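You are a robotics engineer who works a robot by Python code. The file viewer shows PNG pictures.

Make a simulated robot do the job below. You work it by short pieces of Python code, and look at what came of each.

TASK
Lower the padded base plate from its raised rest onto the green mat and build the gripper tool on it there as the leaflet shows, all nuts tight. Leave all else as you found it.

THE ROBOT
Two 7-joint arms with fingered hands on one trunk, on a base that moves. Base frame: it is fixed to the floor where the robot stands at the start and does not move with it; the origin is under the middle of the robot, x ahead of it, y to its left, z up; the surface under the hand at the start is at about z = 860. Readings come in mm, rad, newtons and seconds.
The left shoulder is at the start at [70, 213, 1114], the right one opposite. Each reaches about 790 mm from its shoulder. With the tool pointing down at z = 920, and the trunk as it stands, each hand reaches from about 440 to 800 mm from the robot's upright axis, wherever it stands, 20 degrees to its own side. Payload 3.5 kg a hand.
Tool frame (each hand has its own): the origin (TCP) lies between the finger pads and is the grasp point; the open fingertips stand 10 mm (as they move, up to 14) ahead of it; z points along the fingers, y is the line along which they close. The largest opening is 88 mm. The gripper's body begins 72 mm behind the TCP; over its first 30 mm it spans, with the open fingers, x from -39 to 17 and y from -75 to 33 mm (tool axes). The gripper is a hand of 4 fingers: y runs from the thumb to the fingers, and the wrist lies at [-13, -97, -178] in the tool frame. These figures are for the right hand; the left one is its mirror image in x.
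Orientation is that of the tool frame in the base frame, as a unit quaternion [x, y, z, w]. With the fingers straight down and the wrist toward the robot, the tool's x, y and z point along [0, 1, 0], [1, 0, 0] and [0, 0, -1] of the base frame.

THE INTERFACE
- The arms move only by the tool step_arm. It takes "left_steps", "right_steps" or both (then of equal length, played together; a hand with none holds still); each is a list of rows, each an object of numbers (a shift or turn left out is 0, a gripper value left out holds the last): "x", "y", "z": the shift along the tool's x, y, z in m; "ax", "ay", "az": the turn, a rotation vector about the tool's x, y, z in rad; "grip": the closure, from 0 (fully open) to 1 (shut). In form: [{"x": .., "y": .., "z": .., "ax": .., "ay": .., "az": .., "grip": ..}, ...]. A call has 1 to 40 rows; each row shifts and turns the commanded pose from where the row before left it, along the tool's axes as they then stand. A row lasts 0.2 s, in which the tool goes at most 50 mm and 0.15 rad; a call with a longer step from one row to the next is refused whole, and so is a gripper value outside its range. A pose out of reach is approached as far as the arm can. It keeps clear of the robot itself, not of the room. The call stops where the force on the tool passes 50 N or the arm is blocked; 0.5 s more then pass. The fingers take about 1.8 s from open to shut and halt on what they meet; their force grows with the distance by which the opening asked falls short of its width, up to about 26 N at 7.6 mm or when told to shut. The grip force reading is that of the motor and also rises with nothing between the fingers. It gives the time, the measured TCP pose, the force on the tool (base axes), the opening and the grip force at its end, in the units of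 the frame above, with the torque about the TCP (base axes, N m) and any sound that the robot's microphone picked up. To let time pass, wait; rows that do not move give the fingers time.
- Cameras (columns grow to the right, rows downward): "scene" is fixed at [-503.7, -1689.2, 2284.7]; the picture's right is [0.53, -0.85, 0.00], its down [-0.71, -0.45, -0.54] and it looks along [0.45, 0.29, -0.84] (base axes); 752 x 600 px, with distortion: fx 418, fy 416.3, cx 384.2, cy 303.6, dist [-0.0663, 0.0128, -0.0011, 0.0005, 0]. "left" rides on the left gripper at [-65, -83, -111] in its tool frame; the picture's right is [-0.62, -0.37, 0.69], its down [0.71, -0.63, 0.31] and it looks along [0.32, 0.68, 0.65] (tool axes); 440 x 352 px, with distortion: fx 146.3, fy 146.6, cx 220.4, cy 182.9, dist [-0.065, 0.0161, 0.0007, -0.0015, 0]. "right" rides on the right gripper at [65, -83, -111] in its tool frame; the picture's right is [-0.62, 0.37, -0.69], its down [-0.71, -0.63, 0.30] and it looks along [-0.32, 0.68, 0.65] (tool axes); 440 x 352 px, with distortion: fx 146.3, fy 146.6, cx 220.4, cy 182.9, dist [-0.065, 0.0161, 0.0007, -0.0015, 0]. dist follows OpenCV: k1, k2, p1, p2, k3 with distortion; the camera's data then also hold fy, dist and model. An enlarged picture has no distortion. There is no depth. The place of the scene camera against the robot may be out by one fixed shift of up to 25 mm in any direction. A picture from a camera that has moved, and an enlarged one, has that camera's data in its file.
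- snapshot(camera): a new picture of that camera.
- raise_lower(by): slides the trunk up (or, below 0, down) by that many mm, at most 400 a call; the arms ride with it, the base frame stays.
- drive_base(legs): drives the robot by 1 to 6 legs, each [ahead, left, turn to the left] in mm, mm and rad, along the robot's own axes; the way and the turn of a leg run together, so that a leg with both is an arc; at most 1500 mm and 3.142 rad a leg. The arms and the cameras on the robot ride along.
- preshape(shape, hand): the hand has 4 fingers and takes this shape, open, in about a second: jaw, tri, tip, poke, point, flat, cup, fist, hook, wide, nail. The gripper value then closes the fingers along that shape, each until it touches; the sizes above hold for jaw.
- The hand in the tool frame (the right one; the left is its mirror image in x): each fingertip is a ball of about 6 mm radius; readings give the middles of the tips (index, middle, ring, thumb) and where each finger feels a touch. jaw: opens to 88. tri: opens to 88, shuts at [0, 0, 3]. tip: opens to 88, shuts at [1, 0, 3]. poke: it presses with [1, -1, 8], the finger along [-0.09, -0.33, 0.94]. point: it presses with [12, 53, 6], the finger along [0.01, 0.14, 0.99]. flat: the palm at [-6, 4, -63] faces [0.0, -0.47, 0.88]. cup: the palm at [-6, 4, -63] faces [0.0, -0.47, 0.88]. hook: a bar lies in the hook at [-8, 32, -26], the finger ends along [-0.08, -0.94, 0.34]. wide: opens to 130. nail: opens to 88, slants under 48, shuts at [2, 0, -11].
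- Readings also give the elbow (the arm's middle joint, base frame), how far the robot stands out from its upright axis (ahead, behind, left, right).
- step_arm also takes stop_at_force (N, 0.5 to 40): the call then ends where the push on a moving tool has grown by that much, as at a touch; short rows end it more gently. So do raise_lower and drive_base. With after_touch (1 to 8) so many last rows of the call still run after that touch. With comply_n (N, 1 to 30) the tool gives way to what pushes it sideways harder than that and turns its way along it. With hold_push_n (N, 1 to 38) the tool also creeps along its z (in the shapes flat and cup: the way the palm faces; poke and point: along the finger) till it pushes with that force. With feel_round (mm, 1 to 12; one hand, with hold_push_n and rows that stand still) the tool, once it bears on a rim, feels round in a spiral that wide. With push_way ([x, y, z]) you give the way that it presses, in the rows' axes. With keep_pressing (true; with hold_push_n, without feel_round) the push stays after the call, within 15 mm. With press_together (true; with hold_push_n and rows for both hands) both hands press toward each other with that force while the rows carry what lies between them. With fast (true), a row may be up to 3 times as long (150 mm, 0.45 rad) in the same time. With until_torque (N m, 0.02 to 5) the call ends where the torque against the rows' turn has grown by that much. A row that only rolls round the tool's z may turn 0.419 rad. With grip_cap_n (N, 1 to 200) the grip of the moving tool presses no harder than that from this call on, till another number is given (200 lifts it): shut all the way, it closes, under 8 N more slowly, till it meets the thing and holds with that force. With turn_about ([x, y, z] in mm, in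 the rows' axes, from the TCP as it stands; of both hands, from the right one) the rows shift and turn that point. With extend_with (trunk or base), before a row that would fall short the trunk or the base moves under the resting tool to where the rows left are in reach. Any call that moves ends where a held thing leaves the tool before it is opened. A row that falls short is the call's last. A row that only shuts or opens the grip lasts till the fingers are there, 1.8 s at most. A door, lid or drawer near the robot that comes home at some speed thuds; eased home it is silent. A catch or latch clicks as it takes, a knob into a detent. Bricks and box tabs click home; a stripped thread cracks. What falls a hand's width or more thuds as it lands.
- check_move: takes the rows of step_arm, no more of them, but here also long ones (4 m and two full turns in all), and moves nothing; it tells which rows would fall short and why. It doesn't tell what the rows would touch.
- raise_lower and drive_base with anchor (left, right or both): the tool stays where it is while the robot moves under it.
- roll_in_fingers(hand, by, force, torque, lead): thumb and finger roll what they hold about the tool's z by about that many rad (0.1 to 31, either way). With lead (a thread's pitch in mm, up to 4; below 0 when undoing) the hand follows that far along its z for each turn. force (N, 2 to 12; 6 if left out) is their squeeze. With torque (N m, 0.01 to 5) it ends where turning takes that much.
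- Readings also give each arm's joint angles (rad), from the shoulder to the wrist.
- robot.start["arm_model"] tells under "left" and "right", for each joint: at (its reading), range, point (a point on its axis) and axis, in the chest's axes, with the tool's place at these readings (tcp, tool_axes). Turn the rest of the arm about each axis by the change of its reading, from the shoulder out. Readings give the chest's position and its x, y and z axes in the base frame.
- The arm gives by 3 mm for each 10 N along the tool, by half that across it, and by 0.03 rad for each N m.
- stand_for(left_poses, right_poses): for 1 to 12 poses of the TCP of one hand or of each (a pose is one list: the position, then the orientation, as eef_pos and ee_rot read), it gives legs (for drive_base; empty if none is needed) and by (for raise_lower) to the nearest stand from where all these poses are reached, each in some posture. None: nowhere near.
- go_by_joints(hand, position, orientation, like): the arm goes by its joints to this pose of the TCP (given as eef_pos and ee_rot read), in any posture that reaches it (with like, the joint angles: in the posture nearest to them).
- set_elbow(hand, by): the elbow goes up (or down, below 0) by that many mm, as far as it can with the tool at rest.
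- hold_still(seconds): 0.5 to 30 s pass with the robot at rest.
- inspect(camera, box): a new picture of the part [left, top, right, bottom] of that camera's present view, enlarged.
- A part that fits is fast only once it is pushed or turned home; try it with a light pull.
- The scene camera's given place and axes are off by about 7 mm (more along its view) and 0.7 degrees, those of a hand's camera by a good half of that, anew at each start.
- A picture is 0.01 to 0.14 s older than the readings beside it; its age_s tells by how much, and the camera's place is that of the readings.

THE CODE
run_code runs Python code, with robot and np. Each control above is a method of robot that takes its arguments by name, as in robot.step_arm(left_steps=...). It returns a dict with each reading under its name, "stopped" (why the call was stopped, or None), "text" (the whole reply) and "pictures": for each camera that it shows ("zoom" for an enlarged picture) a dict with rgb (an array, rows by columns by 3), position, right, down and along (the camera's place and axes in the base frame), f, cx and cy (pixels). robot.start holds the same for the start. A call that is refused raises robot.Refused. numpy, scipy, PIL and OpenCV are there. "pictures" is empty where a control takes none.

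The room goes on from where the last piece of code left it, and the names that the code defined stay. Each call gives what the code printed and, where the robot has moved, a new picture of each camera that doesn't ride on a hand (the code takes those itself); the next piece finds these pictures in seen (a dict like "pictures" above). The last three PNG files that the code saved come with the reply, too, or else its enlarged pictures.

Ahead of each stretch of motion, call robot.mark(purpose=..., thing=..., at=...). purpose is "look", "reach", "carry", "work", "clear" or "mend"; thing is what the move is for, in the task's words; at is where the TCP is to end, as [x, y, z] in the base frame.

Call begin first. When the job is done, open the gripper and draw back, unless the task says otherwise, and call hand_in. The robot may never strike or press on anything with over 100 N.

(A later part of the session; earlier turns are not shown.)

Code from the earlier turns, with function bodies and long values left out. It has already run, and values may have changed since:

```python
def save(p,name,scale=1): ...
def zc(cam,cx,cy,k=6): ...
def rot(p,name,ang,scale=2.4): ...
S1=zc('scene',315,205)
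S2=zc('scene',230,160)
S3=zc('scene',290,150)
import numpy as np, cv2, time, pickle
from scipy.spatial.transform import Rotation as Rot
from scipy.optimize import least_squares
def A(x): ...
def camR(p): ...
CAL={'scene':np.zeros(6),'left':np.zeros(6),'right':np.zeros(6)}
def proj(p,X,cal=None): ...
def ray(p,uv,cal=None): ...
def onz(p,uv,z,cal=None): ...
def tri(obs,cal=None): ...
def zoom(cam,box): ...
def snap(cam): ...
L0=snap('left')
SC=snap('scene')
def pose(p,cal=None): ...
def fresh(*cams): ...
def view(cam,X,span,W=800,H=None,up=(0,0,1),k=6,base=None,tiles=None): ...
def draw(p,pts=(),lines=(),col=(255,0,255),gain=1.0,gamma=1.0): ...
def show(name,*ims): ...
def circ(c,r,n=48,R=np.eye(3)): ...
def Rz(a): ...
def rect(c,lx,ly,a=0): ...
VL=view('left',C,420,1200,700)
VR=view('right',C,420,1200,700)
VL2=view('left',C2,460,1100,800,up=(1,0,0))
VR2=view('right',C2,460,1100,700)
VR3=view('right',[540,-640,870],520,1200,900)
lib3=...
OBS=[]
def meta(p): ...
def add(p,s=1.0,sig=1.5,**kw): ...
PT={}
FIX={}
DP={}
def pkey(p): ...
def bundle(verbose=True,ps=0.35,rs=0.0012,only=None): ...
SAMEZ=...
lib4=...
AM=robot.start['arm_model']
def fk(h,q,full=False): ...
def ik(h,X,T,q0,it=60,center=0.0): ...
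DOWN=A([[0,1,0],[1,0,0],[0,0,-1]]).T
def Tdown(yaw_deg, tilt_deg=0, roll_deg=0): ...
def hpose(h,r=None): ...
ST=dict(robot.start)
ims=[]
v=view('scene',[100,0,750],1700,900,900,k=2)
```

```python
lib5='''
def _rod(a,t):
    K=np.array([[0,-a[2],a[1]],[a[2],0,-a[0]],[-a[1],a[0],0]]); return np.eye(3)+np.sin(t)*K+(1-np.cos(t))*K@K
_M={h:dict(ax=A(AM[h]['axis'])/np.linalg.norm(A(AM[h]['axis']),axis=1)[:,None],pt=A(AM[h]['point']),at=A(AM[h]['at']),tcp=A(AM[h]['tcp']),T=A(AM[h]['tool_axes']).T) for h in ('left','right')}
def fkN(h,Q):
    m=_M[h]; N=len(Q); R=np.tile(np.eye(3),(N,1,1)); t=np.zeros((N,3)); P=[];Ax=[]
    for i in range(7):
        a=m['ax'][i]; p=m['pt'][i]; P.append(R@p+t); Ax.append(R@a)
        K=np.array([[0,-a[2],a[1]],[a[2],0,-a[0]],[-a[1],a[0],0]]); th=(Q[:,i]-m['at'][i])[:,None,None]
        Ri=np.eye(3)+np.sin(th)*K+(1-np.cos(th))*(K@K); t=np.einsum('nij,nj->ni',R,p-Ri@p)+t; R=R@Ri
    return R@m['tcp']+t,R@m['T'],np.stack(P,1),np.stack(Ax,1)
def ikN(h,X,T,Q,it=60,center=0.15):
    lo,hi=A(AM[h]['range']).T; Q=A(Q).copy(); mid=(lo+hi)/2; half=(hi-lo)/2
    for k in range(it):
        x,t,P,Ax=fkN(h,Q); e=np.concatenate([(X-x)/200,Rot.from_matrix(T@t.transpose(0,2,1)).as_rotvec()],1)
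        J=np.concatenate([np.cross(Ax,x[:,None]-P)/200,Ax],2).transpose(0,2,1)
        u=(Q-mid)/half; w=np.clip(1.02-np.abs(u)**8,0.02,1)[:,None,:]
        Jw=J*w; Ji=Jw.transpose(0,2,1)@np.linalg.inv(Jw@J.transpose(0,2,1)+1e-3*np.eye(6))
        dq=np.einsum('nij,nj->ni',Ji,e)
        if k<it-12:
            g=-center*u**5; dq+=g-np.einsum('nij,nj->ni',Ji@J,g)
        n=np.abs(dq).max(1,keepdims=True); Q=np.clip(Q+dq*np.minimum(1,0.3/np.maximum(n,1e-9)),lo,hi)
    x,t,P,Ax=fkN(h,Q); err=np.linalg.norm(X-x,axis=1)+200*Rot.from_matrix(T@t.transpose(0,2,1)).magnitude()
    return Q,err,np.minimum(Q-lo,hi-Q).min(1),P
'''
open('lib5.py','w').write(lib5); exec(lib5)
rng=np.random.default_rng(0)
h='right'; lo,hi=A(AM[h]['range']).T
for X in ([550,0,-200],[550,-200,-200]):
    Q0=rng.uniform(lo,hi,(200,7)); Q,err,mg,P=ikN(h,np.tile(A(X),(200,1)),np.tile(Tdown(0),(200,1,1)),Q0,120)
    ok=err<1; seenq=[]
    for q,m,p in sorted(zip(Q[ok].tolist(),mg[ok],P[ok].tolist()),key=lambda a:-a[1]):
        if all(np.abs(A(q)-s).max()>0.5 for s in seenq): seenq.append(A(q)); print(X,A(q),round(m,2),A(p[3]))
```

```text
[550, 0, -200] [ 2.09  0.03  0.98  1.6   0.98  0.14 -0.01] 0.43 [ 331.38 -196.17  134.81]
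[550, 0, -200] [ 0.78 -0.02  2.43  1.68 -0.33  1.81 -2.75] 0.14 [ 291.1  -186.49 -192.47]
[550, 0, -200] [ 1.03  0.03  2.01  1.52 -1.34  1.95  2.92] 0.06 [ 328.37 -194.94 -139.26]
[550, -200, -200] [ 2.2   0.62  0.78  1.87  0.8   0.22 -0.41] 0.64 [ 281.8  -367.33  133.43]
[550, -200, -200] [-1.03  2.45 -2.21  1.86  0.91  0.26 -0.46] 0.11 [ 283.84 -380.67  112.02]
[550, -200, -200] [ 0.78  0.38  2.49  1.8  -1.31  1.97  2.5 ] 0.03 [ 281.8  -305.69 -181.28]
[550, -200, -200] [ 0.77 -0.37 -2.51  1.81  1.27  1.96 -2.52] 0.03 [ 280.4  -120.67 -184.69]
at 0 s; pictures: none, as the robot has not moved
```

```python
NICE={'right':A([2.2,0.5,0.8,1.7,0.8,0.2,-0.3]),'left':None}
yaws=np.arange(-120,181,15)
for z in (-200,-330):
  print('z',z)
  for y in (250,150,50,-50,-150,-250,-350,-450):
    s='%5d: '%y
    for x in (400,480,560,640,700,750):
        X=np.tile(A([x,y,z]),(len(yaws),1)); T=np.stack([Tdown(a) for a in yaws])
        best=np.zeros(len(yaws),bool)
        for q0 in (NICE['right'],A([2.4,0.2,0.1,1.5,0,0,0])):
            Q,err,mg,P=ikN('right',X,T,np.tile(q0,(len(yaws),1)),50)
            best|=(err<1)&(mg>0.08)&(Q[:,3]>0.35)&(P[:,3,2]>-60)
        s+=' %d:%-12s'%(x,('[%d,%d]'%(yaws[best].min(),yaws[best].max()))+('*' if best.sum()<(yaws[best].max()-yaws[best].min())/15+1 else '') if best.any() else '-')
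    print(s)
```

```text
z -200
  250:  400:[60,90]      480:-            560:-            640:-            700:-            750:-           
  150:  400:[15,150]     480:[15,120]     560:[15,90]      640:-            700:-            750:-           
   50:  400:[-15,165]    480:[-15,165]    560:[-15,120]    640:[0,75]       700:-            750:-           
  -50:  400:[-60,180]    480:[-60,165]    560:[-45,135]    640:[-30,90]     700:[-15,45]     750:-           
 -150:  400:[-120,180]*  480:[-105,180]   560:[-75,150]    640:[-60,90]     700:[-45,45]     750:[0,0]       
 -250:  400:[-120,180]*  480:[-120,180]   560:[-120,135]   640:[-105,75]    700:[-60,45]     750:[-15,0]     
 -350:  400:[-120,180]   480:[-120,180]   560:[-120,105]   640:[-105,60]    700:[-60,30]     750:-           
 -450:  400:[-120,180]   480:[-120,180]   560:[-120,75]    640:[-90,30]     700:[-45,-15]    750:-           
z -330
  250:  400:[75,90]      480:-            560:-            640:-            700:-            750:-           
  150:  400:[15,135]     480:[15,120]     560:[15,75]      640:-            700:-            750:-           
   50:  400:[0,165]      480:[-15,150]    560:[-15,105]    640:[0,60]       700:-            750:-           
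  -50:  400:[-45,180]    480:[-45,165]    560:[-45,120]    640:[-30,75]     700:[0,30]       750:-           
 -150:  400:[-120,180]   480:[-105,180]   560:[-75,120]    640:[-45,75]     700:[-30,30]     750:-           
 -250:  400:[-120,180]   480:[-120,180]   560:[-120,120]   640:[-90,60]     700:[-45,30]     750:-           
 -350:  400:[-120,180]   480:[-120,180]   560:[-120,90]    640:[-90,45]     700:[-45,0]      750:-           
 -450:  400:[-120,180]   480:[-120,180]*  560:[-120,60]    640:[-75,15]     700:-            750:-
at 0 s; pictures: none, as the robot has not moved
```

```python
lib6='''
from scipy.spatial.transform import Slerp
GR={'left':0.0,'right':0.0}
def upd(r,quiet=False,hands=None):
    for k,v in r.items():
        if k not in('pictures','text'): ST[k]=v
    ST['text']=r.get('text','')
    if not quiet:
        for h in hands or ('left','right'):
            x,T=hpose(h); yaw=np.degrees(np.arctan2(T[1,1],T[0,1]))
            print(h[0].upper(),x,'yaw %.1f'%yaw,'zax',(T[:2,2]*1000).round(0),'F',A(ST[h+'_ft_force']),'M',A(ST[h+'_moment']),'w',ST[h+'_grip_width'],'gf',ST[h+'_gripper_force'])
        std=set(['time','trunk travel left (down, up)','robot x, y, heading','stands out','chest position','chest axes']+[h+s for h in('left','right') for s in('_eef_pos','_ee_rot','_ft_force','_moment','_grip_width','_gripper_force','_shape','_fingertips','_joint angles','_elbow')])
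        ex=[l for l in ST['text'].split('\\n') if l.split(':')[0].strip() not in std and l.strip()]
        print('t',r.get('time'),'stopped',r.get('stopped'),ex)
    return r
def dense(x0,T0,g0,wps,blend):
    X=[A(x0)];Q=[Rot.from_matrix(T0).as_quat()];G=[g0]; xa,Ta,ga=A(x0),T0,g0
    for w in wps:
        xb=xa if w[0] is None else A(w[0]); Tb=Ta if len(w)<2 or w[1] is None else w[1]; gb=ga if len(w)<3 or w[2] is None else w[2]
        rv=Rot.from_matrix(Ta.T@Tb).as_rotvec(); L=max(np.linalg.norm(xb-xa),np.linalg.norm(rv)*333,1e-3); n=int(np.ceil(L/1.0))
        for s in np.arange(1,n+1)/n:
            X.append(xa+(xb-xa)*s); G.append(ga+(gb-ga)*s)
        for q in (Rot.from_matrix(Ta)*Rot.from_rotvec(np.outer(np.arange(1,n+1)/n,rv))).as_quat(): Q.append(q if q@Q[-1]>0 else -q)
        xa,Ta,ga=xb,Tb,gb
    D=np.concatenate([A(X),A(Q),A(G)[:,None]],1); m=min(int(blend),len(D)-1)
    if m>1 and len(wps)>1:
        P=np.concatenate([2*D[0]-D[m:0:-1],D,2*D[-1]-D[-2:-m-2:-1]]); k=np.hanning(2*m+3)[1:-1]; k/=k.sum()
        D=np.stack([np.convolve(P[:,i],k,'valid') for i in range(8)],1)
    R=Rot.from_quat(D[:,3:7]); ds=np.maximum(np.linalg.norm(np.diff(D[:,:3],axis=0),axis=1),(R[:-1].inv()*R[1:]).magnitude()*333)+1e-6
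    return D,np.concatenate([[0],np.cumsum(ds)])
def prof(N,v,a):
    k=np.arange(N); return np.minimum(v,np.minimum(a*(k+0.6),a*(N-k-0.4)))
def plan(paths,v=44,a=16,blend=30,n=None,start=None):
    DD={h:dense(*((start or {}).get(h) or hpose(h)),GR[h],w,blend) for h,w in paths.items()}
    L=max(s[-1] for D,s in DD.values()); N=n or 1
    while prof(N,v,a).sum()<L: N+=1
    fr=np.concatenate([[0],np.cumsum(prof(N,v,a))]); fr/=fr[-1]; rows={}; poses={}
    for h,(D,s) in DD.items():
        E=np.stack([np.interp(fr*s[-1],s,D[:,i]) for i in range(8)],1); R=Rot.from_quat(E[:,3:7]).as_matrix(); rr=[]
        usegrip=any(len(w)>2 and w[2] is not None for w in paths[h])
        for i in range(N):
            d=R[i].T@(E[i+1,:3]-E[i,:3])/1000; rv=Rot.from_matrix(R[i].T@R[i+1]).as_rotvec()
            row=dict(zip(['x','y','z','ax','ay','az'],[float(t) for t in np.concatenate([d,rv])]))
            if usegrip: row['grip']=float(np.clip(E[i+1,7],0,1))
            rr.append(row)
        rows[h]=rr; poses[h]=(E[:,:3],R)
    return rows,poses
def send(rows,quiet=False,**kw):
    N=len(next(iter(rows.values())))
    for i in range(0,N,40):
        r=robot.step_arm(**{h+'_steps':rr[i:i+40] for h,rr in rows.items()},**kw)
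        for h,rr in rows.items():
            for row in rr[i:i+40]:
                if 'grip' in row: GR[h]=row['grip']
        if r['stopped'] or i+40>=N: return upd(r,quiet,list(rows))
        upd(r,True)
def go(left=None,right=None,v=44,a=16,blend=30,n=None,check=False,quiet=False,**kw):
    rows,poses=plan({h:w for h,w in (('left',left),('right',right)) if w},v,a,blend,n)
    if check:
        print(len(next(iter(rows.values()))),'rows',robot.check_move(**{h+'_steps':rr[:40] for h,rr in rows.items()})['text']); return poses
    return send(rows,quiet,**kw)
def gw(w): return float(np.clip(1-w/88.,0,1))
def tochest(X,T,stand=None):
    if stand is None: C=A(ST['chest position']); Rc=A(ST['chest axes']).T
    else: C=A([stand[0]+4,stand[1],stand[3] if len(stand)>3 else 1114]); Rc=Rz(np.radians(stand[2]))
    return (A(X)-C)@Rc, Rc.T@T, C, Rc
def feas(h,X,T,stand=None,q0=None):
    x,t,C,Rc=tochest(X,T,stand)
    if h=='right': Q0=[NICE['right'],[2.4,0.2,0.1,1.5,0,0,0],[1.7,1.2,1.2,1.9,0.8,0.2,-0.8]]
    else: Q0=[[2.2,0.5,-0.8,1.7,-0.8,0.2,0.3],[2.4,0.2,-0.1,1.5,0,0,0],[1.7,1.2,-1.2,1.9,-0.8,0.2,0.8]]
    if q0 is not None: Q0=[q0]
    Q,err,mg,P=ikN(h,np.tile(x,(len(Q0),1)),np.tile(t,(len(Q0),1,1)),A(Q0),70)
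    i=np.argmax(np.where(err<1,mg,-err)); return 'err %.0f margin %.2f q %s elbow %s'%(err[i],mg[i],Q[i],(Rc@P[i,3]+C).round(0))
'''
open('lib6.py','w').write(lib6); exec(lib6)
sA=(115,-245,0)
for yaw in (0,20,35):
    print(yaw)
    print(feas('left',[763,-171,1200],Tdown(-yaw),sA)); print(feas('right',[741,-414,1200],Tdown(yaw),sA))
    print(feas('left',[533,-132,945],Tdown(-yaw),sA)); print(feas('right',[511,-376,945],Tdown(yaw),sA))
print('red',feas('right',[569,-575,880],Tdown(-23),sA)); print(feas('right',[526,-207,905],Tdown(-5),sA))
sB=(190,-380,0)
print('blk',feas('right',[788,-612,880],Tdown(90),sB)); print(feas('right',[518,-301,905],Tdown(85),sB)); print(feas('right',[808,-525,900],Tdown(90),sB))
```

```text
0
err 0 margin 0.21 q [ 2.46 -0.19  0.29  0.77  0.45 -1.01 -0.13] elbow [ 389.  -95. 1321.]
err 0 margin 0.47 q [ 2.5   0.12  0.66  0.92  0.98 -0.73 -0.68] elbow [ 381. -474. 1338.]
err 0 margin 0.12 q [2.43 0.37 0.93 2.4  1.03 0.25 0.32] elbow [ 383.   56. 1318.]
err 0 margin 0.00 q [2.46 0.45 0.93 2.51 1.06 0.27 0.35] elbow [ 373. -564. 1319.]
20
err 0 margin 0.32 q [ 2.46 -0.08  0.26  0.81  0.04 -1.01 -0.17] elbow [ 393.  -62. 1324.]
err 0 margin 0.52 q [ 2.45  0.21  0.75  0.86  0.93 -0.83 -1.02] elbow [ 389. -499. 1327.]
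err 0 margin 0.12 q [ 2.42  0.59  0.88  2.4   0.82  0.27 -0.25] elbow [ 369.  116. 1295.]
err 0 margin 0.01 q [ 2.31  0.77  1.06  2.5   1.02  0.29 -0.26] elbow [ 365. -644. 1259.]
35
err 0 margin 0.38 q [ 2.36 -0.02  0.25  0.66 -0.26 -1.12 -0.2 ] elbow [ 413.  -44. 1304.]
err 0 margin 0.57 q [ 2.4   0.21  0.72  0.75  0.83 -1.02 -1.23] elbow [ 399. -500. 1316.]
err 0 margin 0.15 q [ 2.54  0.61  0.64  2.36  0.48  0.16 -0.63] elbow [ 348.  125. 1308.]
err 0 margin 0.07 q [ 2.18  0.95  1.19  2.45  0.97  0.19 -0.69] elbow [ 351. -681. 1217.]
red err 0 margin 0.31 q [ 2.31  1.05  0.66  2.21  1.08  0.5  -0.16] elbow [ 321. -703. 1208.]
err 0 margin 0.20 q [ 2.27 -0.2   1.1   2.03  1.15  0.13  0.68] elbow [ 412. -373. 1288.]
blk err 0 margin 0.85 q [ 1.86  0.46  0.44  0.9  -0.18 -1.16 -1.67] elbow [ 528. -710. 1169.]
err 0 margin 0.36 q [ 1.9   0.31  1.31  2.16  0.66  0.06 -1.19] elbow [ 537. -656. 1202.]
err 0 margin 0.71 q [ 1.84  0.31  0.68  0.83  0.21 -1.13 -1.82] elbow [ 544. -663. 1169.]
at 0 s; pictures: none, as the robot has not moved
```

```python
lib6=lib6.replace("[[2.2,0.5,-0.8,1.7,-0.8,0.2,0.3],[2.4,0.2,-0.1,1.5,0,0,0],[1.7,1.2,-1.2,1.9,-0.8,0.2,0.8]]","[NICE['right'],[2.4,0.2,0.1,1.5,0,0,0],[1.7,1.2,1.2,1.9,0.8,0.2,-0.8]]")
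open('lib6.py','w').write(lib6); exec(lib6)
sA=(100,-245,0,1224)
yaw=20
print(feas('left',[763,-171,1145],Tdown(-yaw),sA)); print(feas('right',[741,-414,1145],Tdown(yaw),sA))
print(feas('left',[533,-132,945],Tdown(-yaw),sA)); print(feas('right',[511,-376,945],Tdown(yaw),sA))
print('red',feas('right',[569,-575,880],Tdown(-23),sA)); print(feas('right',[526,-207,905],Tdown(-5),sA))
print('fit',feas('right',[412,-509,890],Tdown(60),sA)); print(feas('right',[407,-559,890],Tdown(60),sA));print(feas('right',[518,-301,935],Tdown(60),sA))
print('sp1',feas('right',[406,-790,900],Tdown(0),sA))
print('top',feas('left',[675,86,890],Tdown(-5),sA)); print(feas('left',[522,-254,960],Tdown(-5),sA))
print('blue',feas('right',[548,-735,880],Tdown(-82),sA)); print(feas('right',[548,-735,880],Tdown(98),sA)); print('blkbody',feas('right',[690,-772,880],Tdown(-58),sA))
print('nut4',feas('right',[714,-684,870],Tdown(0),sA),'\nhook2',feas('left',[719,-139,870],Tdown(-20),sA))
sB=(190,-390,0,1224)
print('blk',feas('right',[788,-612,880],Tdown(90),sB)); print(feas('right',[518,-301,905],Tdown(85),sB)); print(feas('right',[808,-525,900],Tdown(90),sB))
```

```text
err 0 margin 0.58 q [ 2.1   0.18  1.03  1.02  0.88 -0.33 -0.89] elbow [ 433.   -3. 1361.]
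err 0 margin 0.71 q [ 2.23  0.44  0.88  1.29  0.75 -0.34 -0.9 ] elbow [ 400. -563. 1380.]
err 0 margin 0.25 q [ 1.88  0.67  1.01  2.26  0.85  0.62 -0.5 ] elbow [ 410.  134. 1285.]
err 0 margin 0.15 q [ 1.88  0.78  1.    2.36  0.86  0.66 -0.53] elbow [ 393. -645. 1280.]
red err 0 margin 0.51 q [ 1.7   1.1   0.98  2.    0.85  0.74 -0.43] elbow [ 328. -708. 1229.]
err 0 margin 0.16 q [ 1.86 -0.24  0.98  1.84  1.22  0.43  0.61] elbow [ 445. -363. 1290.]
fit err 0 margin 0.23 q [ 2.17  0.53 -0.53  2.28 -0.81  0.02 -1.86] elbow [ 389. -617. 1345.]
err 0 margin 0.33 q [ 2.19  0.59 -0.67  2.18 -0.87 -0.13 -1.89] elbow [ 376. -635. 1343.]
err 0 margin 0.39 q [ 1.73  0.72  1.12  2.12  0.58  0.24 -1.36] elbow [ 409. -632. 1250.]
sp1 err 0 margin 0.56 q [ 1.49  2.01  1.24  1.83  0.54 -0.06 -1.77] elbow [  70. -735. 1223.]
top err 0 margin 0.96 q [ 1.89  0.84  0.59  1.56  0.31  0.16 -0.94] elbow [ 378.  178. 1268.]
err 0 margin 0.32 q [ 2.08 -0.08  0.99  2.08  1.07  0.41  0.45] elbow [ 434.  -77. 1353.]
blue err 0 margin 0.82 q [ 2.03  0.42 -0.09  1.68  0.63  0.07  0.92] elbow [ 425. -579. 1318.]
err 0 margin 0.52 q [ 1.5   0.9   0.36  0.58 -0.5  -1.48 -2.05] elbow [ 361. -680. 1185.]
blkbody err 0 margin 0.85 q [ 1.77  0.45 -0.03  0.99  0.38 -0.17  0.37] elbow [ 437. -586. 1248.]
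nut4 err 0 margin 1.03 q [ 1.71  0.8   0.55  1.06  0.16 -0.16 -0.95] elbow [ 389. -658. 1230.] 
hook2 err 0 margin 0.81 q [ 1.56  0.41  1.08  1.3   0.54  0.23 -1.03] elbow [ 452.   63. 1207.]
blk err 0 margin 0.64 q [ 1.55  0.39  0.58  0.68 -0.08 -1.11 -1.84] elbow [ 539. -700. 1195.]
err 0 margin 0.50 q [ 1.6   0.25  1.18  2.02  0.56  0.26 -1.45] elbow [ 554. -647. 1223.]
err 0 margin 0.59 q [ 1.56  0.22  0.64  0.62  0.01 -1.08 -1.76] elbow [ 553. -650. 1199.]
at 0 s; pictures: none, as the robot has not moved
```

```python
robot.mark(purpose='reach',thing='base plate',at=[763,-171,1145])
upd(robot.raise_lower(by=110),True)
upd(robot.drive_base(legs=[[100,-245,0]]))
print(ST['robot x, y, heading'],ST['chest position'],ST['trunk travel left (down, up)'])
fresh()
C=A([752,-293,1100])
VL3=view('left',C,380,1100,760,up=(1,0,0.3)); 
VR4=view('right',[760,-600,900],420,1100,760)
show('a.png',draw(VL3,[PT[k] for k in PT]));show('b.png',draw(VR4,[PT[k] for k in PT]))
```

```text
L [ 624.5 -252.6 1398. ] yaw 0.0 zax [-6.  3.] F [ 0.  -0.4  0. ] M [-0.02  0.01 -0.01] w 87.4 gf 0.1
R [ 514.1 -626.4 1389.7] yaw 0.0 zax [-4.  1.] F [0.4 0.1 0.1] M [0.01 0.02 0.03] w 87.5 gf 0.0
t 4.5 stopped None []
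[98.6, -241.5, 0.001] [103.3, -246.0, 1223.1] [-787.0, 53.0]
at 5 s; pictures: scene, a.png, b.png
```

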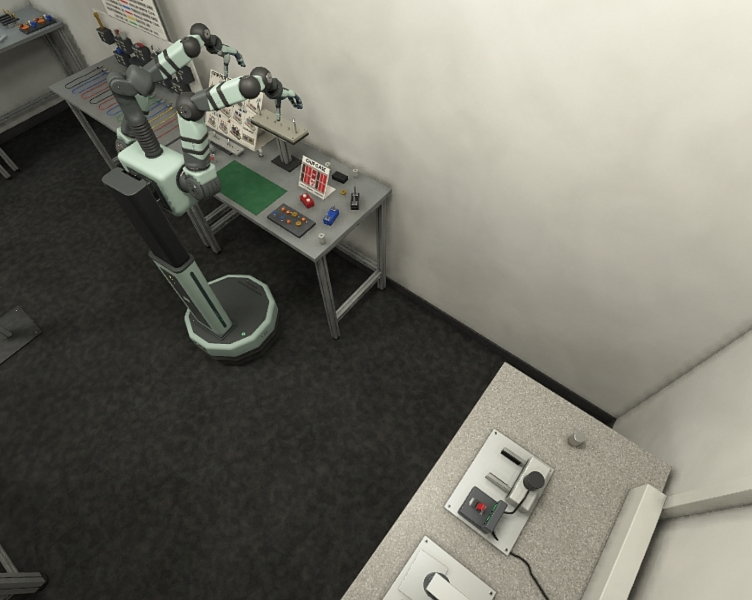

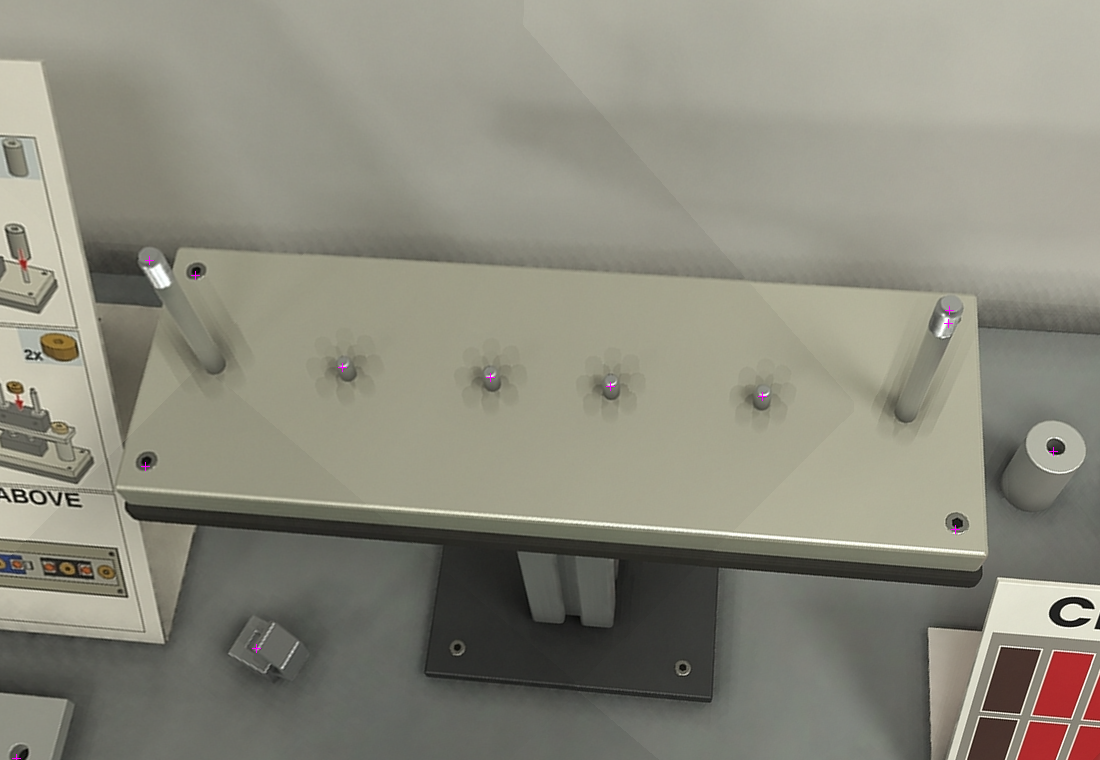

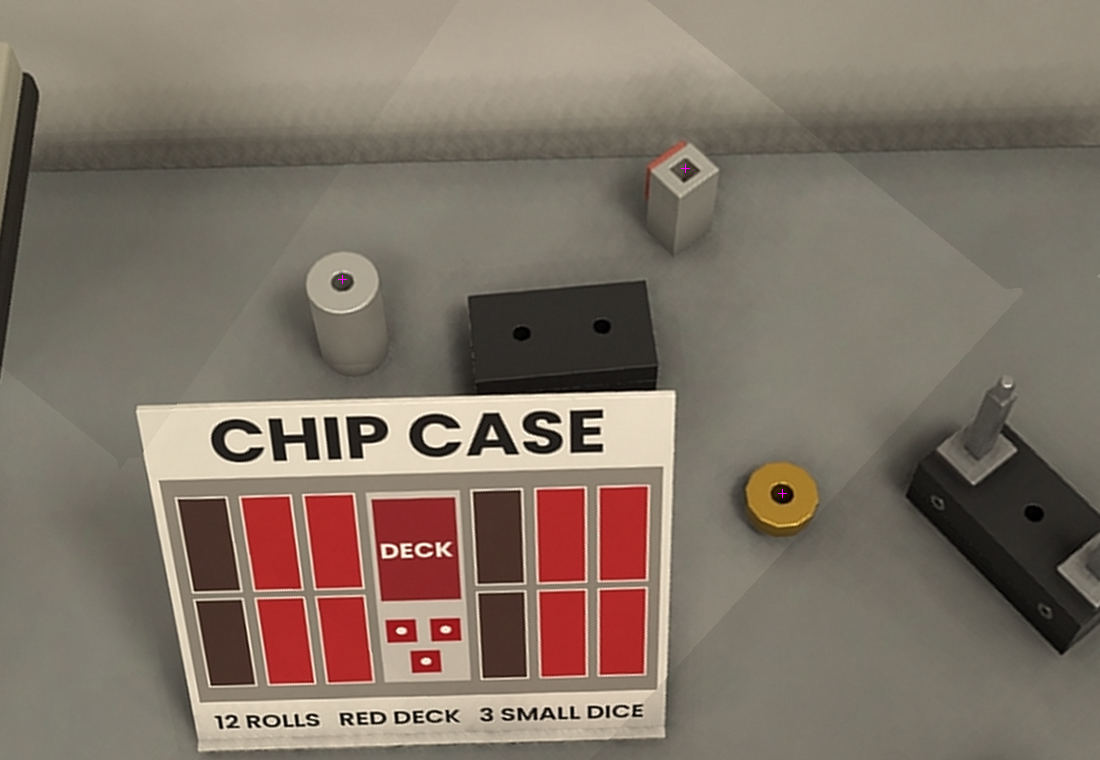

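```python
add(VL3,r_NL=(146,461),r_FL=(196,271),r_NR=(957,523),r_sL=(149,257),r_sR=(950,305),r_p1=(344,362),r_p2=(490,372),r_p3=(611,380),r_p4=(764,391),sp2=(1055,446),t_hR=(18,754),restNL=(457,648),restNR=(683,667))
add(S3,1.7,restNL=(499,621),restNR=(646,704),restFR=(742,633))
add(VR4,sp2=(342,281),pad2=(685,169),nut4=(782,493),blk1=(521,333),blk2=(602,326),bbH=(1034,513),bbT1=(1007,381))
add(S1,1.7,blk1=(870,205),blk2=(922,229),bbT1=(1046,319),bbT2=(1039,409),blT1=(768,601),blT2=(834,515),blH=(808,608),nut3=(444,603))
VR5=view('right',[480,-640,880],440,1100,900,up=(1,0,0))
VL4=view('left',[600,-20,880],400,900,800,up=(1,0,0))
show('a.png',VR5);show('b.png',VL4)
```

```text
at 5 s; pictures: a.png, b.png
```

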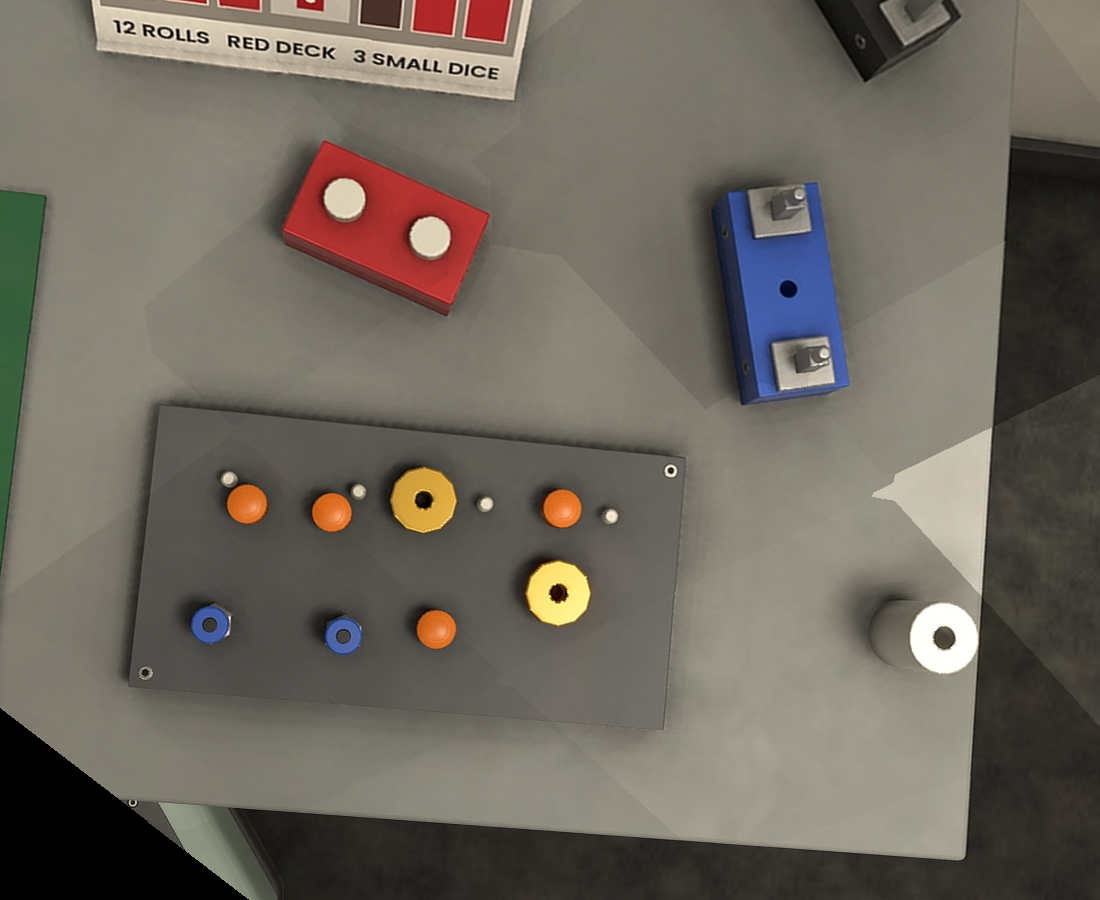

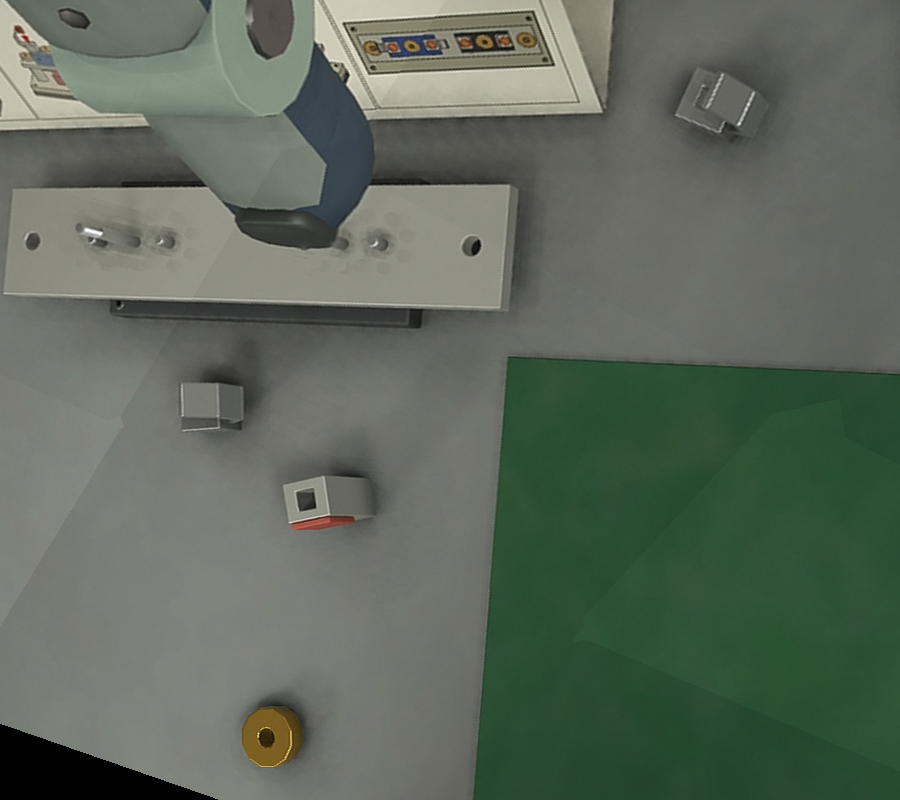

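```python
add(VR5,sp1=(944,637),nut2=(558,593),nut3=(424,499),fit1=(209,625),fit2=(343,636),red1=(344,199),red2=(430,237),trayS=(671,470),trayS2=(145,673),matFR=(46,196),blH=(788,288),blT1=(824,353),blT2=(799,193),cap1=(247,503),cap2=(331,511),cap3=(436,629),cap4=(562,508))
add(S1,1.7,trayS2=(182,624),cap1=(330,552),cap2=(379,583),cap3=(386,677),cap4=(534,656))
add(VL4,t_hL=(32,241),t_hR=(472,245),matFL=(508,357),pad1=(305,499),nut1=(266,737))
add(S2,1.7,nut1=(294,602))
SAMEZ+=[['nut1','nut4'],['nut2','nut3'],['trayS','trayS2'],['blk1','blk2'],['blT1','blT2'],['cap1','cap2','cap3','cap4'],['restNL','restNR']]
bundle()
sL,sR=PT['r_sL'].copy(),PT['r_sR'].copy()
P=go(left=[(sL+[-25,0,90],Tdown(-20),0.3),(sL+[0,0,25],None,gw(46))],right=[(sR+[-30,-20,100],Tdown(20),0.3),(sR+[0,0,25],None,gw(46))],check=True)
```

```text
scene [  6.97 -11.56  -2.39] [ 2.15 -1.96 -3.89] +- [4.49 4.31 5.18] [1.92 1.67 2.03]
left [-0.66 -0.17  0.3 ] [ 0.4   1.15 -0.92] +- [1.93 1.9  2.36] [1.98 2.62 2.04]
right [-0.53  0.87 -0.02] [5.77 0.83 5.27] +- [1.88 1.95 2.34] [2.59 1.8  1.84]
rms 0.39842380904186264 [(1.0, 'scene', 'blT2'), (1.0, 'scene', 'blT1'), (0.9, 'scene', 'red1'), (0.9, 'left', 't_hR')]
r_NL [ 725.54 -150.8  1089.59] +- [2.39 2.07 2.38]
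r_FL [ 803.29 -157.68 1089.57] +- [2.5  2.15 2.38]
r_NR [ 701.42 -426.64 1089.61] +- [2.39 2.04 2.38]
r_FR [ 779.3  -433.45 1089.6 ] +- [2.52 2.12 2.38]
r_sL [ 763.02 -170.17 1163.34] +- [2.4  2.07 2.33]
r_sR [ 741.85 -413.8  1163.38] +- [2.39 2.03 2.33]
r_p1 [ 759.   -219.24 1098.64] +- [2.42 2.07 2.37]
r_p2 [ 754.58 -271.26 1098.57] +- [2.41 2.05 2.37]
r_p3 [ 750.92 -313.29 1098.62] +- [2.41 2.05 2.37]
r_p4 [ 746.39 -365.09 1098.59] +- [2.41 2.05 2.37]
t_hR [664.02 -35.12 892.93] +- [2.54 2.25 2.76]
sp2 [ 808.54 -524.34  910.76] +- [2.75 2.23 2.59]
nut4 [ 715.66 -684.42  874.52] +- [2.76 2.32 2.7 ]
pad2 [ 849.73 -665.26  904.51] +- [2.9  2.39 2.7 ]
t_hL [685.3  208.02 892.93] +- [2.74 2.78 2.78]
matFL [618.31 -39.1  861.99] +- [2.5  2.21 2.7 ]
pad1 [554.21  40.51 904.53] +- [2.43 2.31 2.7 ]
matFR [ 582.52 -438.52  861.99] +- [2.48 2.06 2.69]
hook2 [ 719.59 -138.32  880.72] +- [2.8  2.18 3.17]
sp1 [ 407.5  -790.81  910.77] +- [2.67 2.39 2.58]
nut2 [ 424.65 -642.56  888.5 ] +- [2.55 2.19 2.64]
fit1 [ 412.54 -509.12  894.45] +- [2.45 2.06 2.61]
fit2 [ 408.05 -559.22  894.41] +- [2.48 2.1  2.61]
red1 [ 577.14 -557.65  895.43] +- [2.52 2.13 2.63]
red2 [ 563.03 -591.09  895.4 ] +- [2.53 2.15 2.63]
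trayS [ 473.99 -690.49  874.4 ] +- [2.62 2.26 2.67]
restNL [ 720.79 -234.72  869.5 ] +- [2.63 2.23 2.79]
restNR [ 711.33 -344.49  869.54] +- [2.63 2.18 2.79]
blk1 [ 792.85 -592.    884.35] +- [2.83 2.33 2.83]
blk2 [ 792.36 -624.42  884.36] +- [2.85 2.35 2.82]
bbT1 [ 716.74 -756.9   946.45] +- [2.79 2.37 2.72]
blT1 [ 516.39 -740.35  922.71] +- [2.64 2.3  2.66]
blT2 [ 578.08 -731.83  922.57] +- [2.66 2.3  2.66]
blH [ 547.17 -735.83  890.64] +- [2.69 2.32 2.77]
nut3 [ 460.65 -589.66  888.48] +- [2.53 2.15 2.65]
trayS2 [ 393.5  -483.46  874.37] +- [2.47 2.11 2.68]
cap1 [ 458.89 -521.74  886.19] +- [2.49 2.11 2.67]
cap2 [ 455.9  -553.89  886.17] +- [2.51 2.13 2.67]
cap3 [ 410.61 -594.99  886.19] +- [2.53 2.16 2.67]
cap4 [ 457.82 -644.28  886.18] +- [2.57 2.2  2.66]
nut1 [443.88  78.9  874.48] +- [2.52 2.48 2.71]
12 rows every row is in reach
left fingertips at the last pose, as now bent (base frame): [[806.0, -189.0, 1187.0], [812.0, -177.0, 1186.0], [817.0, -163.0, 1189.0], [715.0, -151.0, 1188.0]]
right fingertips at the last pose, as now bent (base frame): [[785.0, -390.0, 1188.0], [791.0, -403.0, 1187.0], [796.0, -416.0, 1190.0], [694.0, -429.0, 1189.0]]
at 5 s; pictures: scene
```

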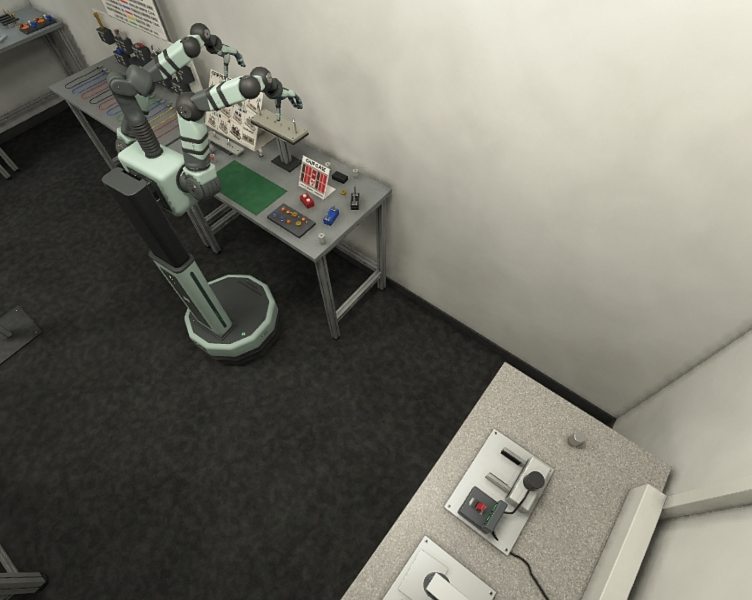

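```python
robot.mark(purpose='reach',thing='base plate',at=[float(v) for v in sL+[0,0,-18]])
go(left=[(sL+[-25,0,90],Tdown(-20),0.3),(sL+[0,0,22],None,gw(46))],right=[(sR+[-30,-20,100],Tdown(20),0.3),(sR+[0,0,22],None,gw(46))])
print(ST['text'])
fresh()
a=view('left',sL+[0,0,0],170,640,640); b=view('right',sR+[0,0,0],170,640,640)
def tips(h):
    x,T=hpose(h); return [x+T@A(f) for f in ST[h+'_fingertips']]
show('a.png',draw(a,list(PT.values())+tips('left')),draw(b,list(PT.values())+tips('right')))
c=view('left',sR+[0,0,-10],200,640,640); d=view('right',sL+[0,0,-10],200,640,640)
show('b.png',draw(c,list(PT.values())+tips('right')),draw(d,list(PT.values())+tips('left')))
```

```text
L [ 762.3 -168.7 1186.3] yaw -20.0 zax [0. 0.] F [-0.3 -0.8  0.2] M [-0.01  0.03 -0.03] w 45.8 gf 0.0
R [ 740.6 -412.9 1189.8] yaw 19.6 zax [ 0. -3.] F [-0.3  0.5 -0.4] M [ 0.01  0.01 -0.02] w 45.6 gf 0.0
t 8.0 stopped None ["left joints allow a turn about the tool's z of: [0.873, -0.873]", "right joints allow a turn about the tool's z of: [0.0, -0.524]"]
time: 8.0
left_eef_pos: [762.3, -168.7, 1186.3]
left_ee_rot: [0.819, 0.574, 0.0, 0.0]
left_ft_force: [-0.3, -0.8, 0.2]
left_moment: [-0.01, 0.03, -0.03]
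left_grip_width: 45.8
left_gripper_force: 0.0
left_shape: jaw
left_fingertips: [[-5.4, 28.6, 3.8], [8.7, 29.3, 3.0], [23.0, 29.7, -0.3], [-0.1, -28.6, 2.6]]
left_joint angles: [2.339, 0.058, 0.564, 1.096, 0.435, -0.595, -0.504]
left_elbow: [399.8, -28.0, 1411.9]
right_eef_pos: [740.6, -412.9, 1189.8]
right_ee_rot: [0.576, 0.817, -0.001, 0.001]
right_ft_force: [-0.3, 0.5, -0.4]
right_moment: [0.01, 0.01, -0.02]
right_grip_width: 45.6
right_gripper_force: 0.0
right_shape: jaw
right_fingertips: [[4.7, 29.1, 3.2], [-8.9, 28.9, 3.3], [-23.4, 28.9, -0.2], [-0.4, -29.1, 2.3]]
right_joint angles: [2.365, -0.258, -0.67, 1.169, -0.99, -0.347, 0.346]
right_elbow: [388.5, -400.6, 1414.9]
left joints allow a turn about the tool's z of: [0.873, -0.873]
right joints allow a turn about the tool's z of: [0.0, -0.524]
trunk travel left (down, up): [-787.0, 53.0]
robot x, y, heading: [98.6, -241.4, 0.001]
stands out: [721.0, 265.0, 285.0, 301.0]
chest position: [104.8, -243.3, 1223.7]
chest axes: [[1.0, 0.0001, -0.004], [-0.0001, 1.0, 0.0001], [0.004, -0.0001, 1.0]]
at 8 s; pictures: scene, a.png, b.png
```

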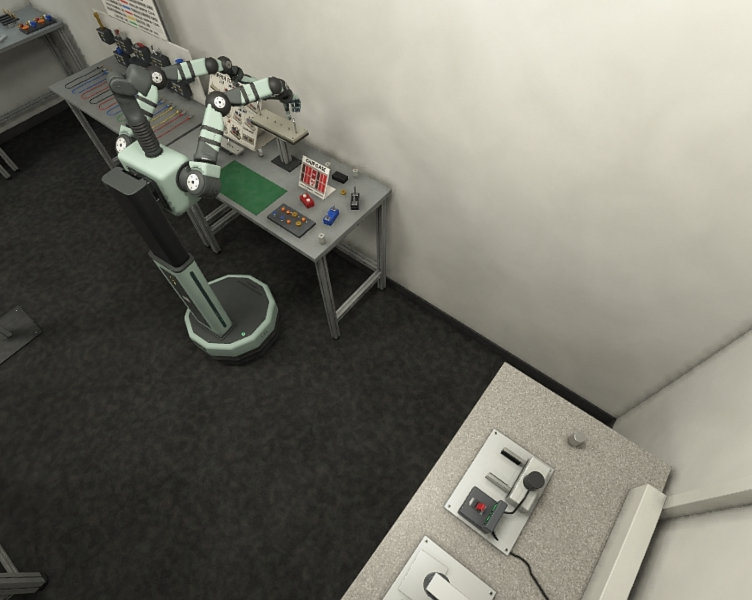

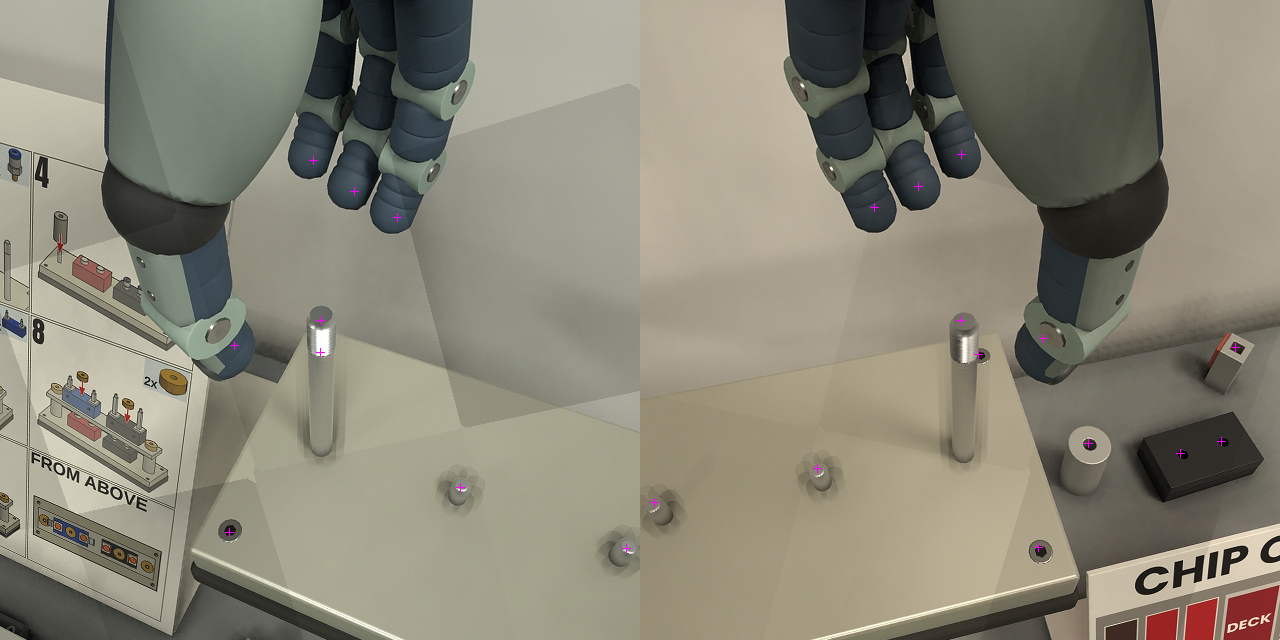

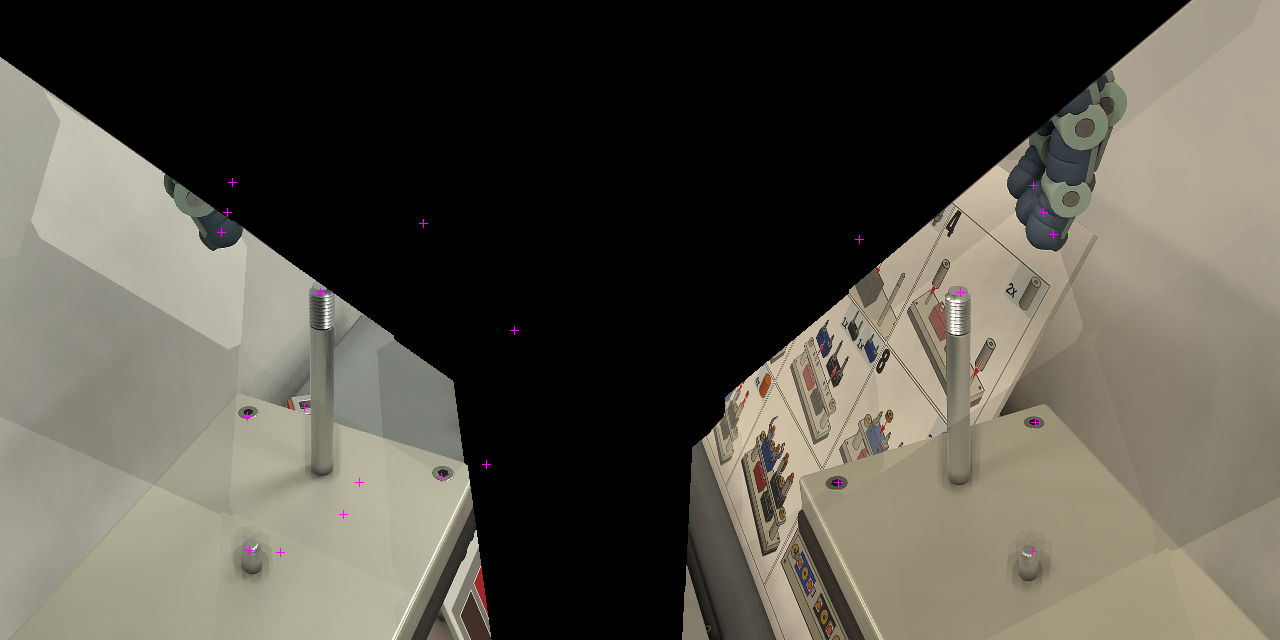

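```python
add(a,r_sL=(320,314),r_NL=(230,530),r_p1=(460,482),r_p2=(626,544))
add(b,r_sR=(964-640,321),r_NR=(1041-640,551),r_p4=(821-640,467),r_p3=(657-640,503),sp2=(1090-640,444),blk1=(1182-640,454),blk2=(1224-640,441),pad2=(1237-640,348))
add(c,r_FR=(248,412),r_NR=(443,473),r_p4=(252,546))
add(d,r_sL=(958-640,290),r_NL=(836-640,483),r_FL=(1034-640,422),r_p1=(1028-640,551))
bundle(only=('r_s','r_N','mat'))
sL,sR=PT['r_sL'].copy(),PT['r_sR'].copy()
e=view('right',sL+[0,0,-9],30,600,600); f_=view('left',sL+[0,0,-9],30,600,600)
show('a.png',draw(e,lines=[circ(sL+[0,0,-k],4) for k in (0,14)]),f_)
u=(PT['matFL']-PT['matFR']);u/=np.linalg.norm(u); n_=A([u[1],-u[0],0]); print(u,n_)
matC=(PT['matFL']+PT['matFR'])/2-n_*105; print(matC)
PC=matC+n_*26-u*18; print(PC)
dz=862-1063
tL=PC+u*122.3; tL[2]=sL[2]-18+dz; tR=PC-u*122.3; tR[2]=tL[2]; print(tL,tR)
gL=sL+[0,0,-18]; gR=sR+[0,0,-18]
P=go(left=[(gL,),(gL+[0,0,25],),(gL+[-130,-25,20],),(tL+[0,0,70],),(tL,)],right=[(gR,),(gR+[0,0,25],),(gR+[-130,-25,20],),(tR+[0,0,70],),(tR,)],check=True)
```

```text
scene [  4.21 -13.42   3.72] [ 3.14 -1.25 -3.64] +- [3.67 3.97 4.24] [1.76 1.46 1.63]
left [ 0.34 -1.16  0.18] [ 1.15 -0.84 -1.35] +- [1.57 1.38 1.75] [1.74 2.03 1.77]
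right [0.33 0.22 0.88] [5.97 1.24 6.03] +- [1.57 1.38 1.78] [1.83 1.48 1.61]
rms 0.5032202131508787 [(1.6, 'left', 'r_p4'), (1.5, 'right', 'r_p4'), (1.4, 'left', 'r_p1'), (1.2, 'right', 'r_p1')]
r_NL [ 725.65 -152.31 1091.5 ] +- [1.29 1.32 2.15]
r_NR [ 701.28 -426.89 1091.6 ] +- [1.31 1.37 2.14]
r_sL [ 763.05 -171.45 1165.05] +- [1.33 1.31 2.13]
r_sR [ 741.67 -414.19 1165.04] +- [1.36 1.35 2.14]
matFL [619.35 -40.77 864.54] +- [1.4  1.5  2.37]
matFR [ 583.38 -438.71  864.54] +- [1.43 1.47 2.36]
[0.09 1.   0.  ] [ 1.   -0.09  0.  ]
[ 496.79 -230.29  864.54]
[ 521.06 -250.55  864.54]
[ 532.07 -128.75  946.05] [ 510.05 -372.36  946.05]
13 rows every row is in reach
left fingertips at the last pose, as now bent (base frame): [[558.0, -142.0, 941.0], [563.0, -129.0, 942.0], [569.0, -116.0, 945.0], [506.0, -118.0, 942.0]]
right fingertips at the last pose, as now bent (base frame): [[536.0, -357.0, 940.0], [541.0, -371.0, 940.0], [546.0, -384.0, 943.0], [483.0, -382.0, 940.0]]
at 8 s; pictures: scene, a.png
```

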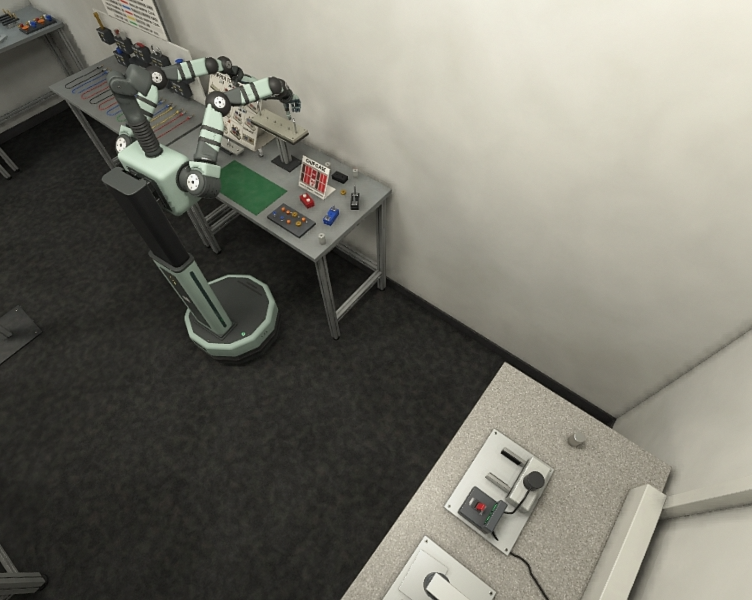

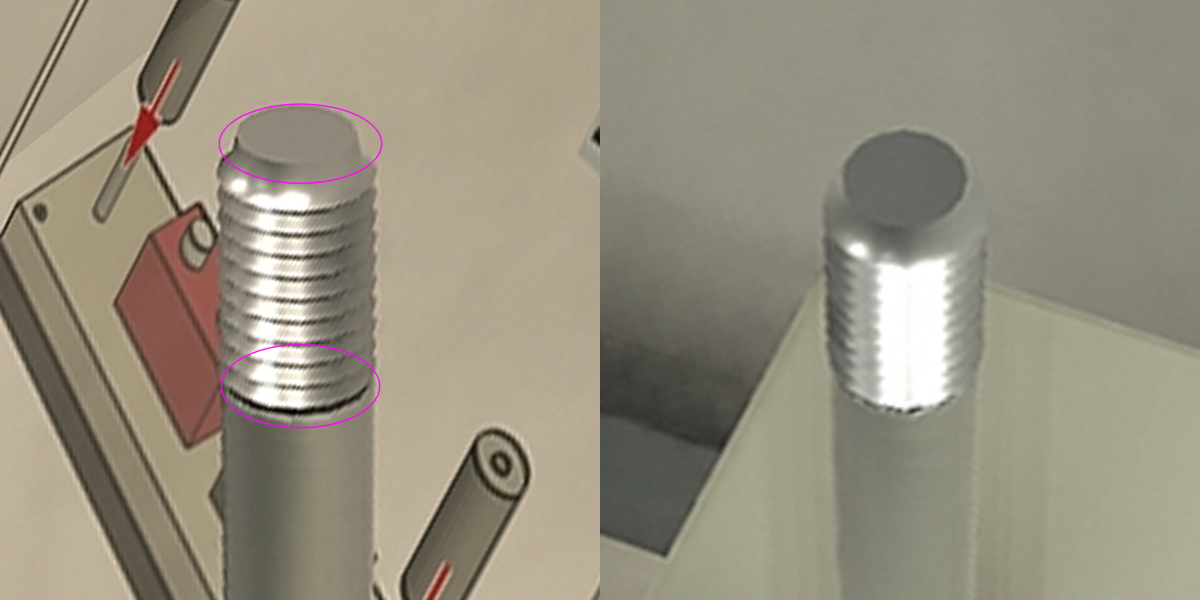

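```python
TL,TR=Tdown(-20),Tdown(20)
gL=sL+[0,0,-20]-TL@[1.5,0,0]; gR=sR+[0,0,-20]-TR@[-1.5,0,0]
go(left=[(gL,TL,gw(26))],right=[(gR,TR,gw(26))],v=16,a=8)
print(gL,gR)
fresh('left','right')
a=view('left',sL+[0,0,-20],110,560,560); b=view('right',sR+[0,0,-20],110,560,560)
show('a.png',draw(a,[sL,sL+[0,0,-23]]+tips('left')),draw(b,[sR,sR+[0,0,-23]]+tips('right')))
```

```text
L [ 763.3 -172.  1144.4] yaw -20.0 zax [-2. -1.] F [ 0.8  0.4 -0.4] M [ 0.   -0.03  0.  ] w 24.8 gf 0.0
R [ 741.7 -412.3 1141.9] yaw 20.2 zax [2. 3.] F [-0.5  0.4  0.3] M [ 0.01 -0.01 -0.04] w 26.3 gf 0.0
t 9.5 stopped None ["left joints allow a turn about the tool's z of: [0.873, -0.873]", "right joints allow a turn about the tool's z of: [0.0, -0.698]"]
[ 762.54 -172.86 1145.05] [ 741.16 -412.78 1145.04]
at 9 s; pictures: scene, a.png
```

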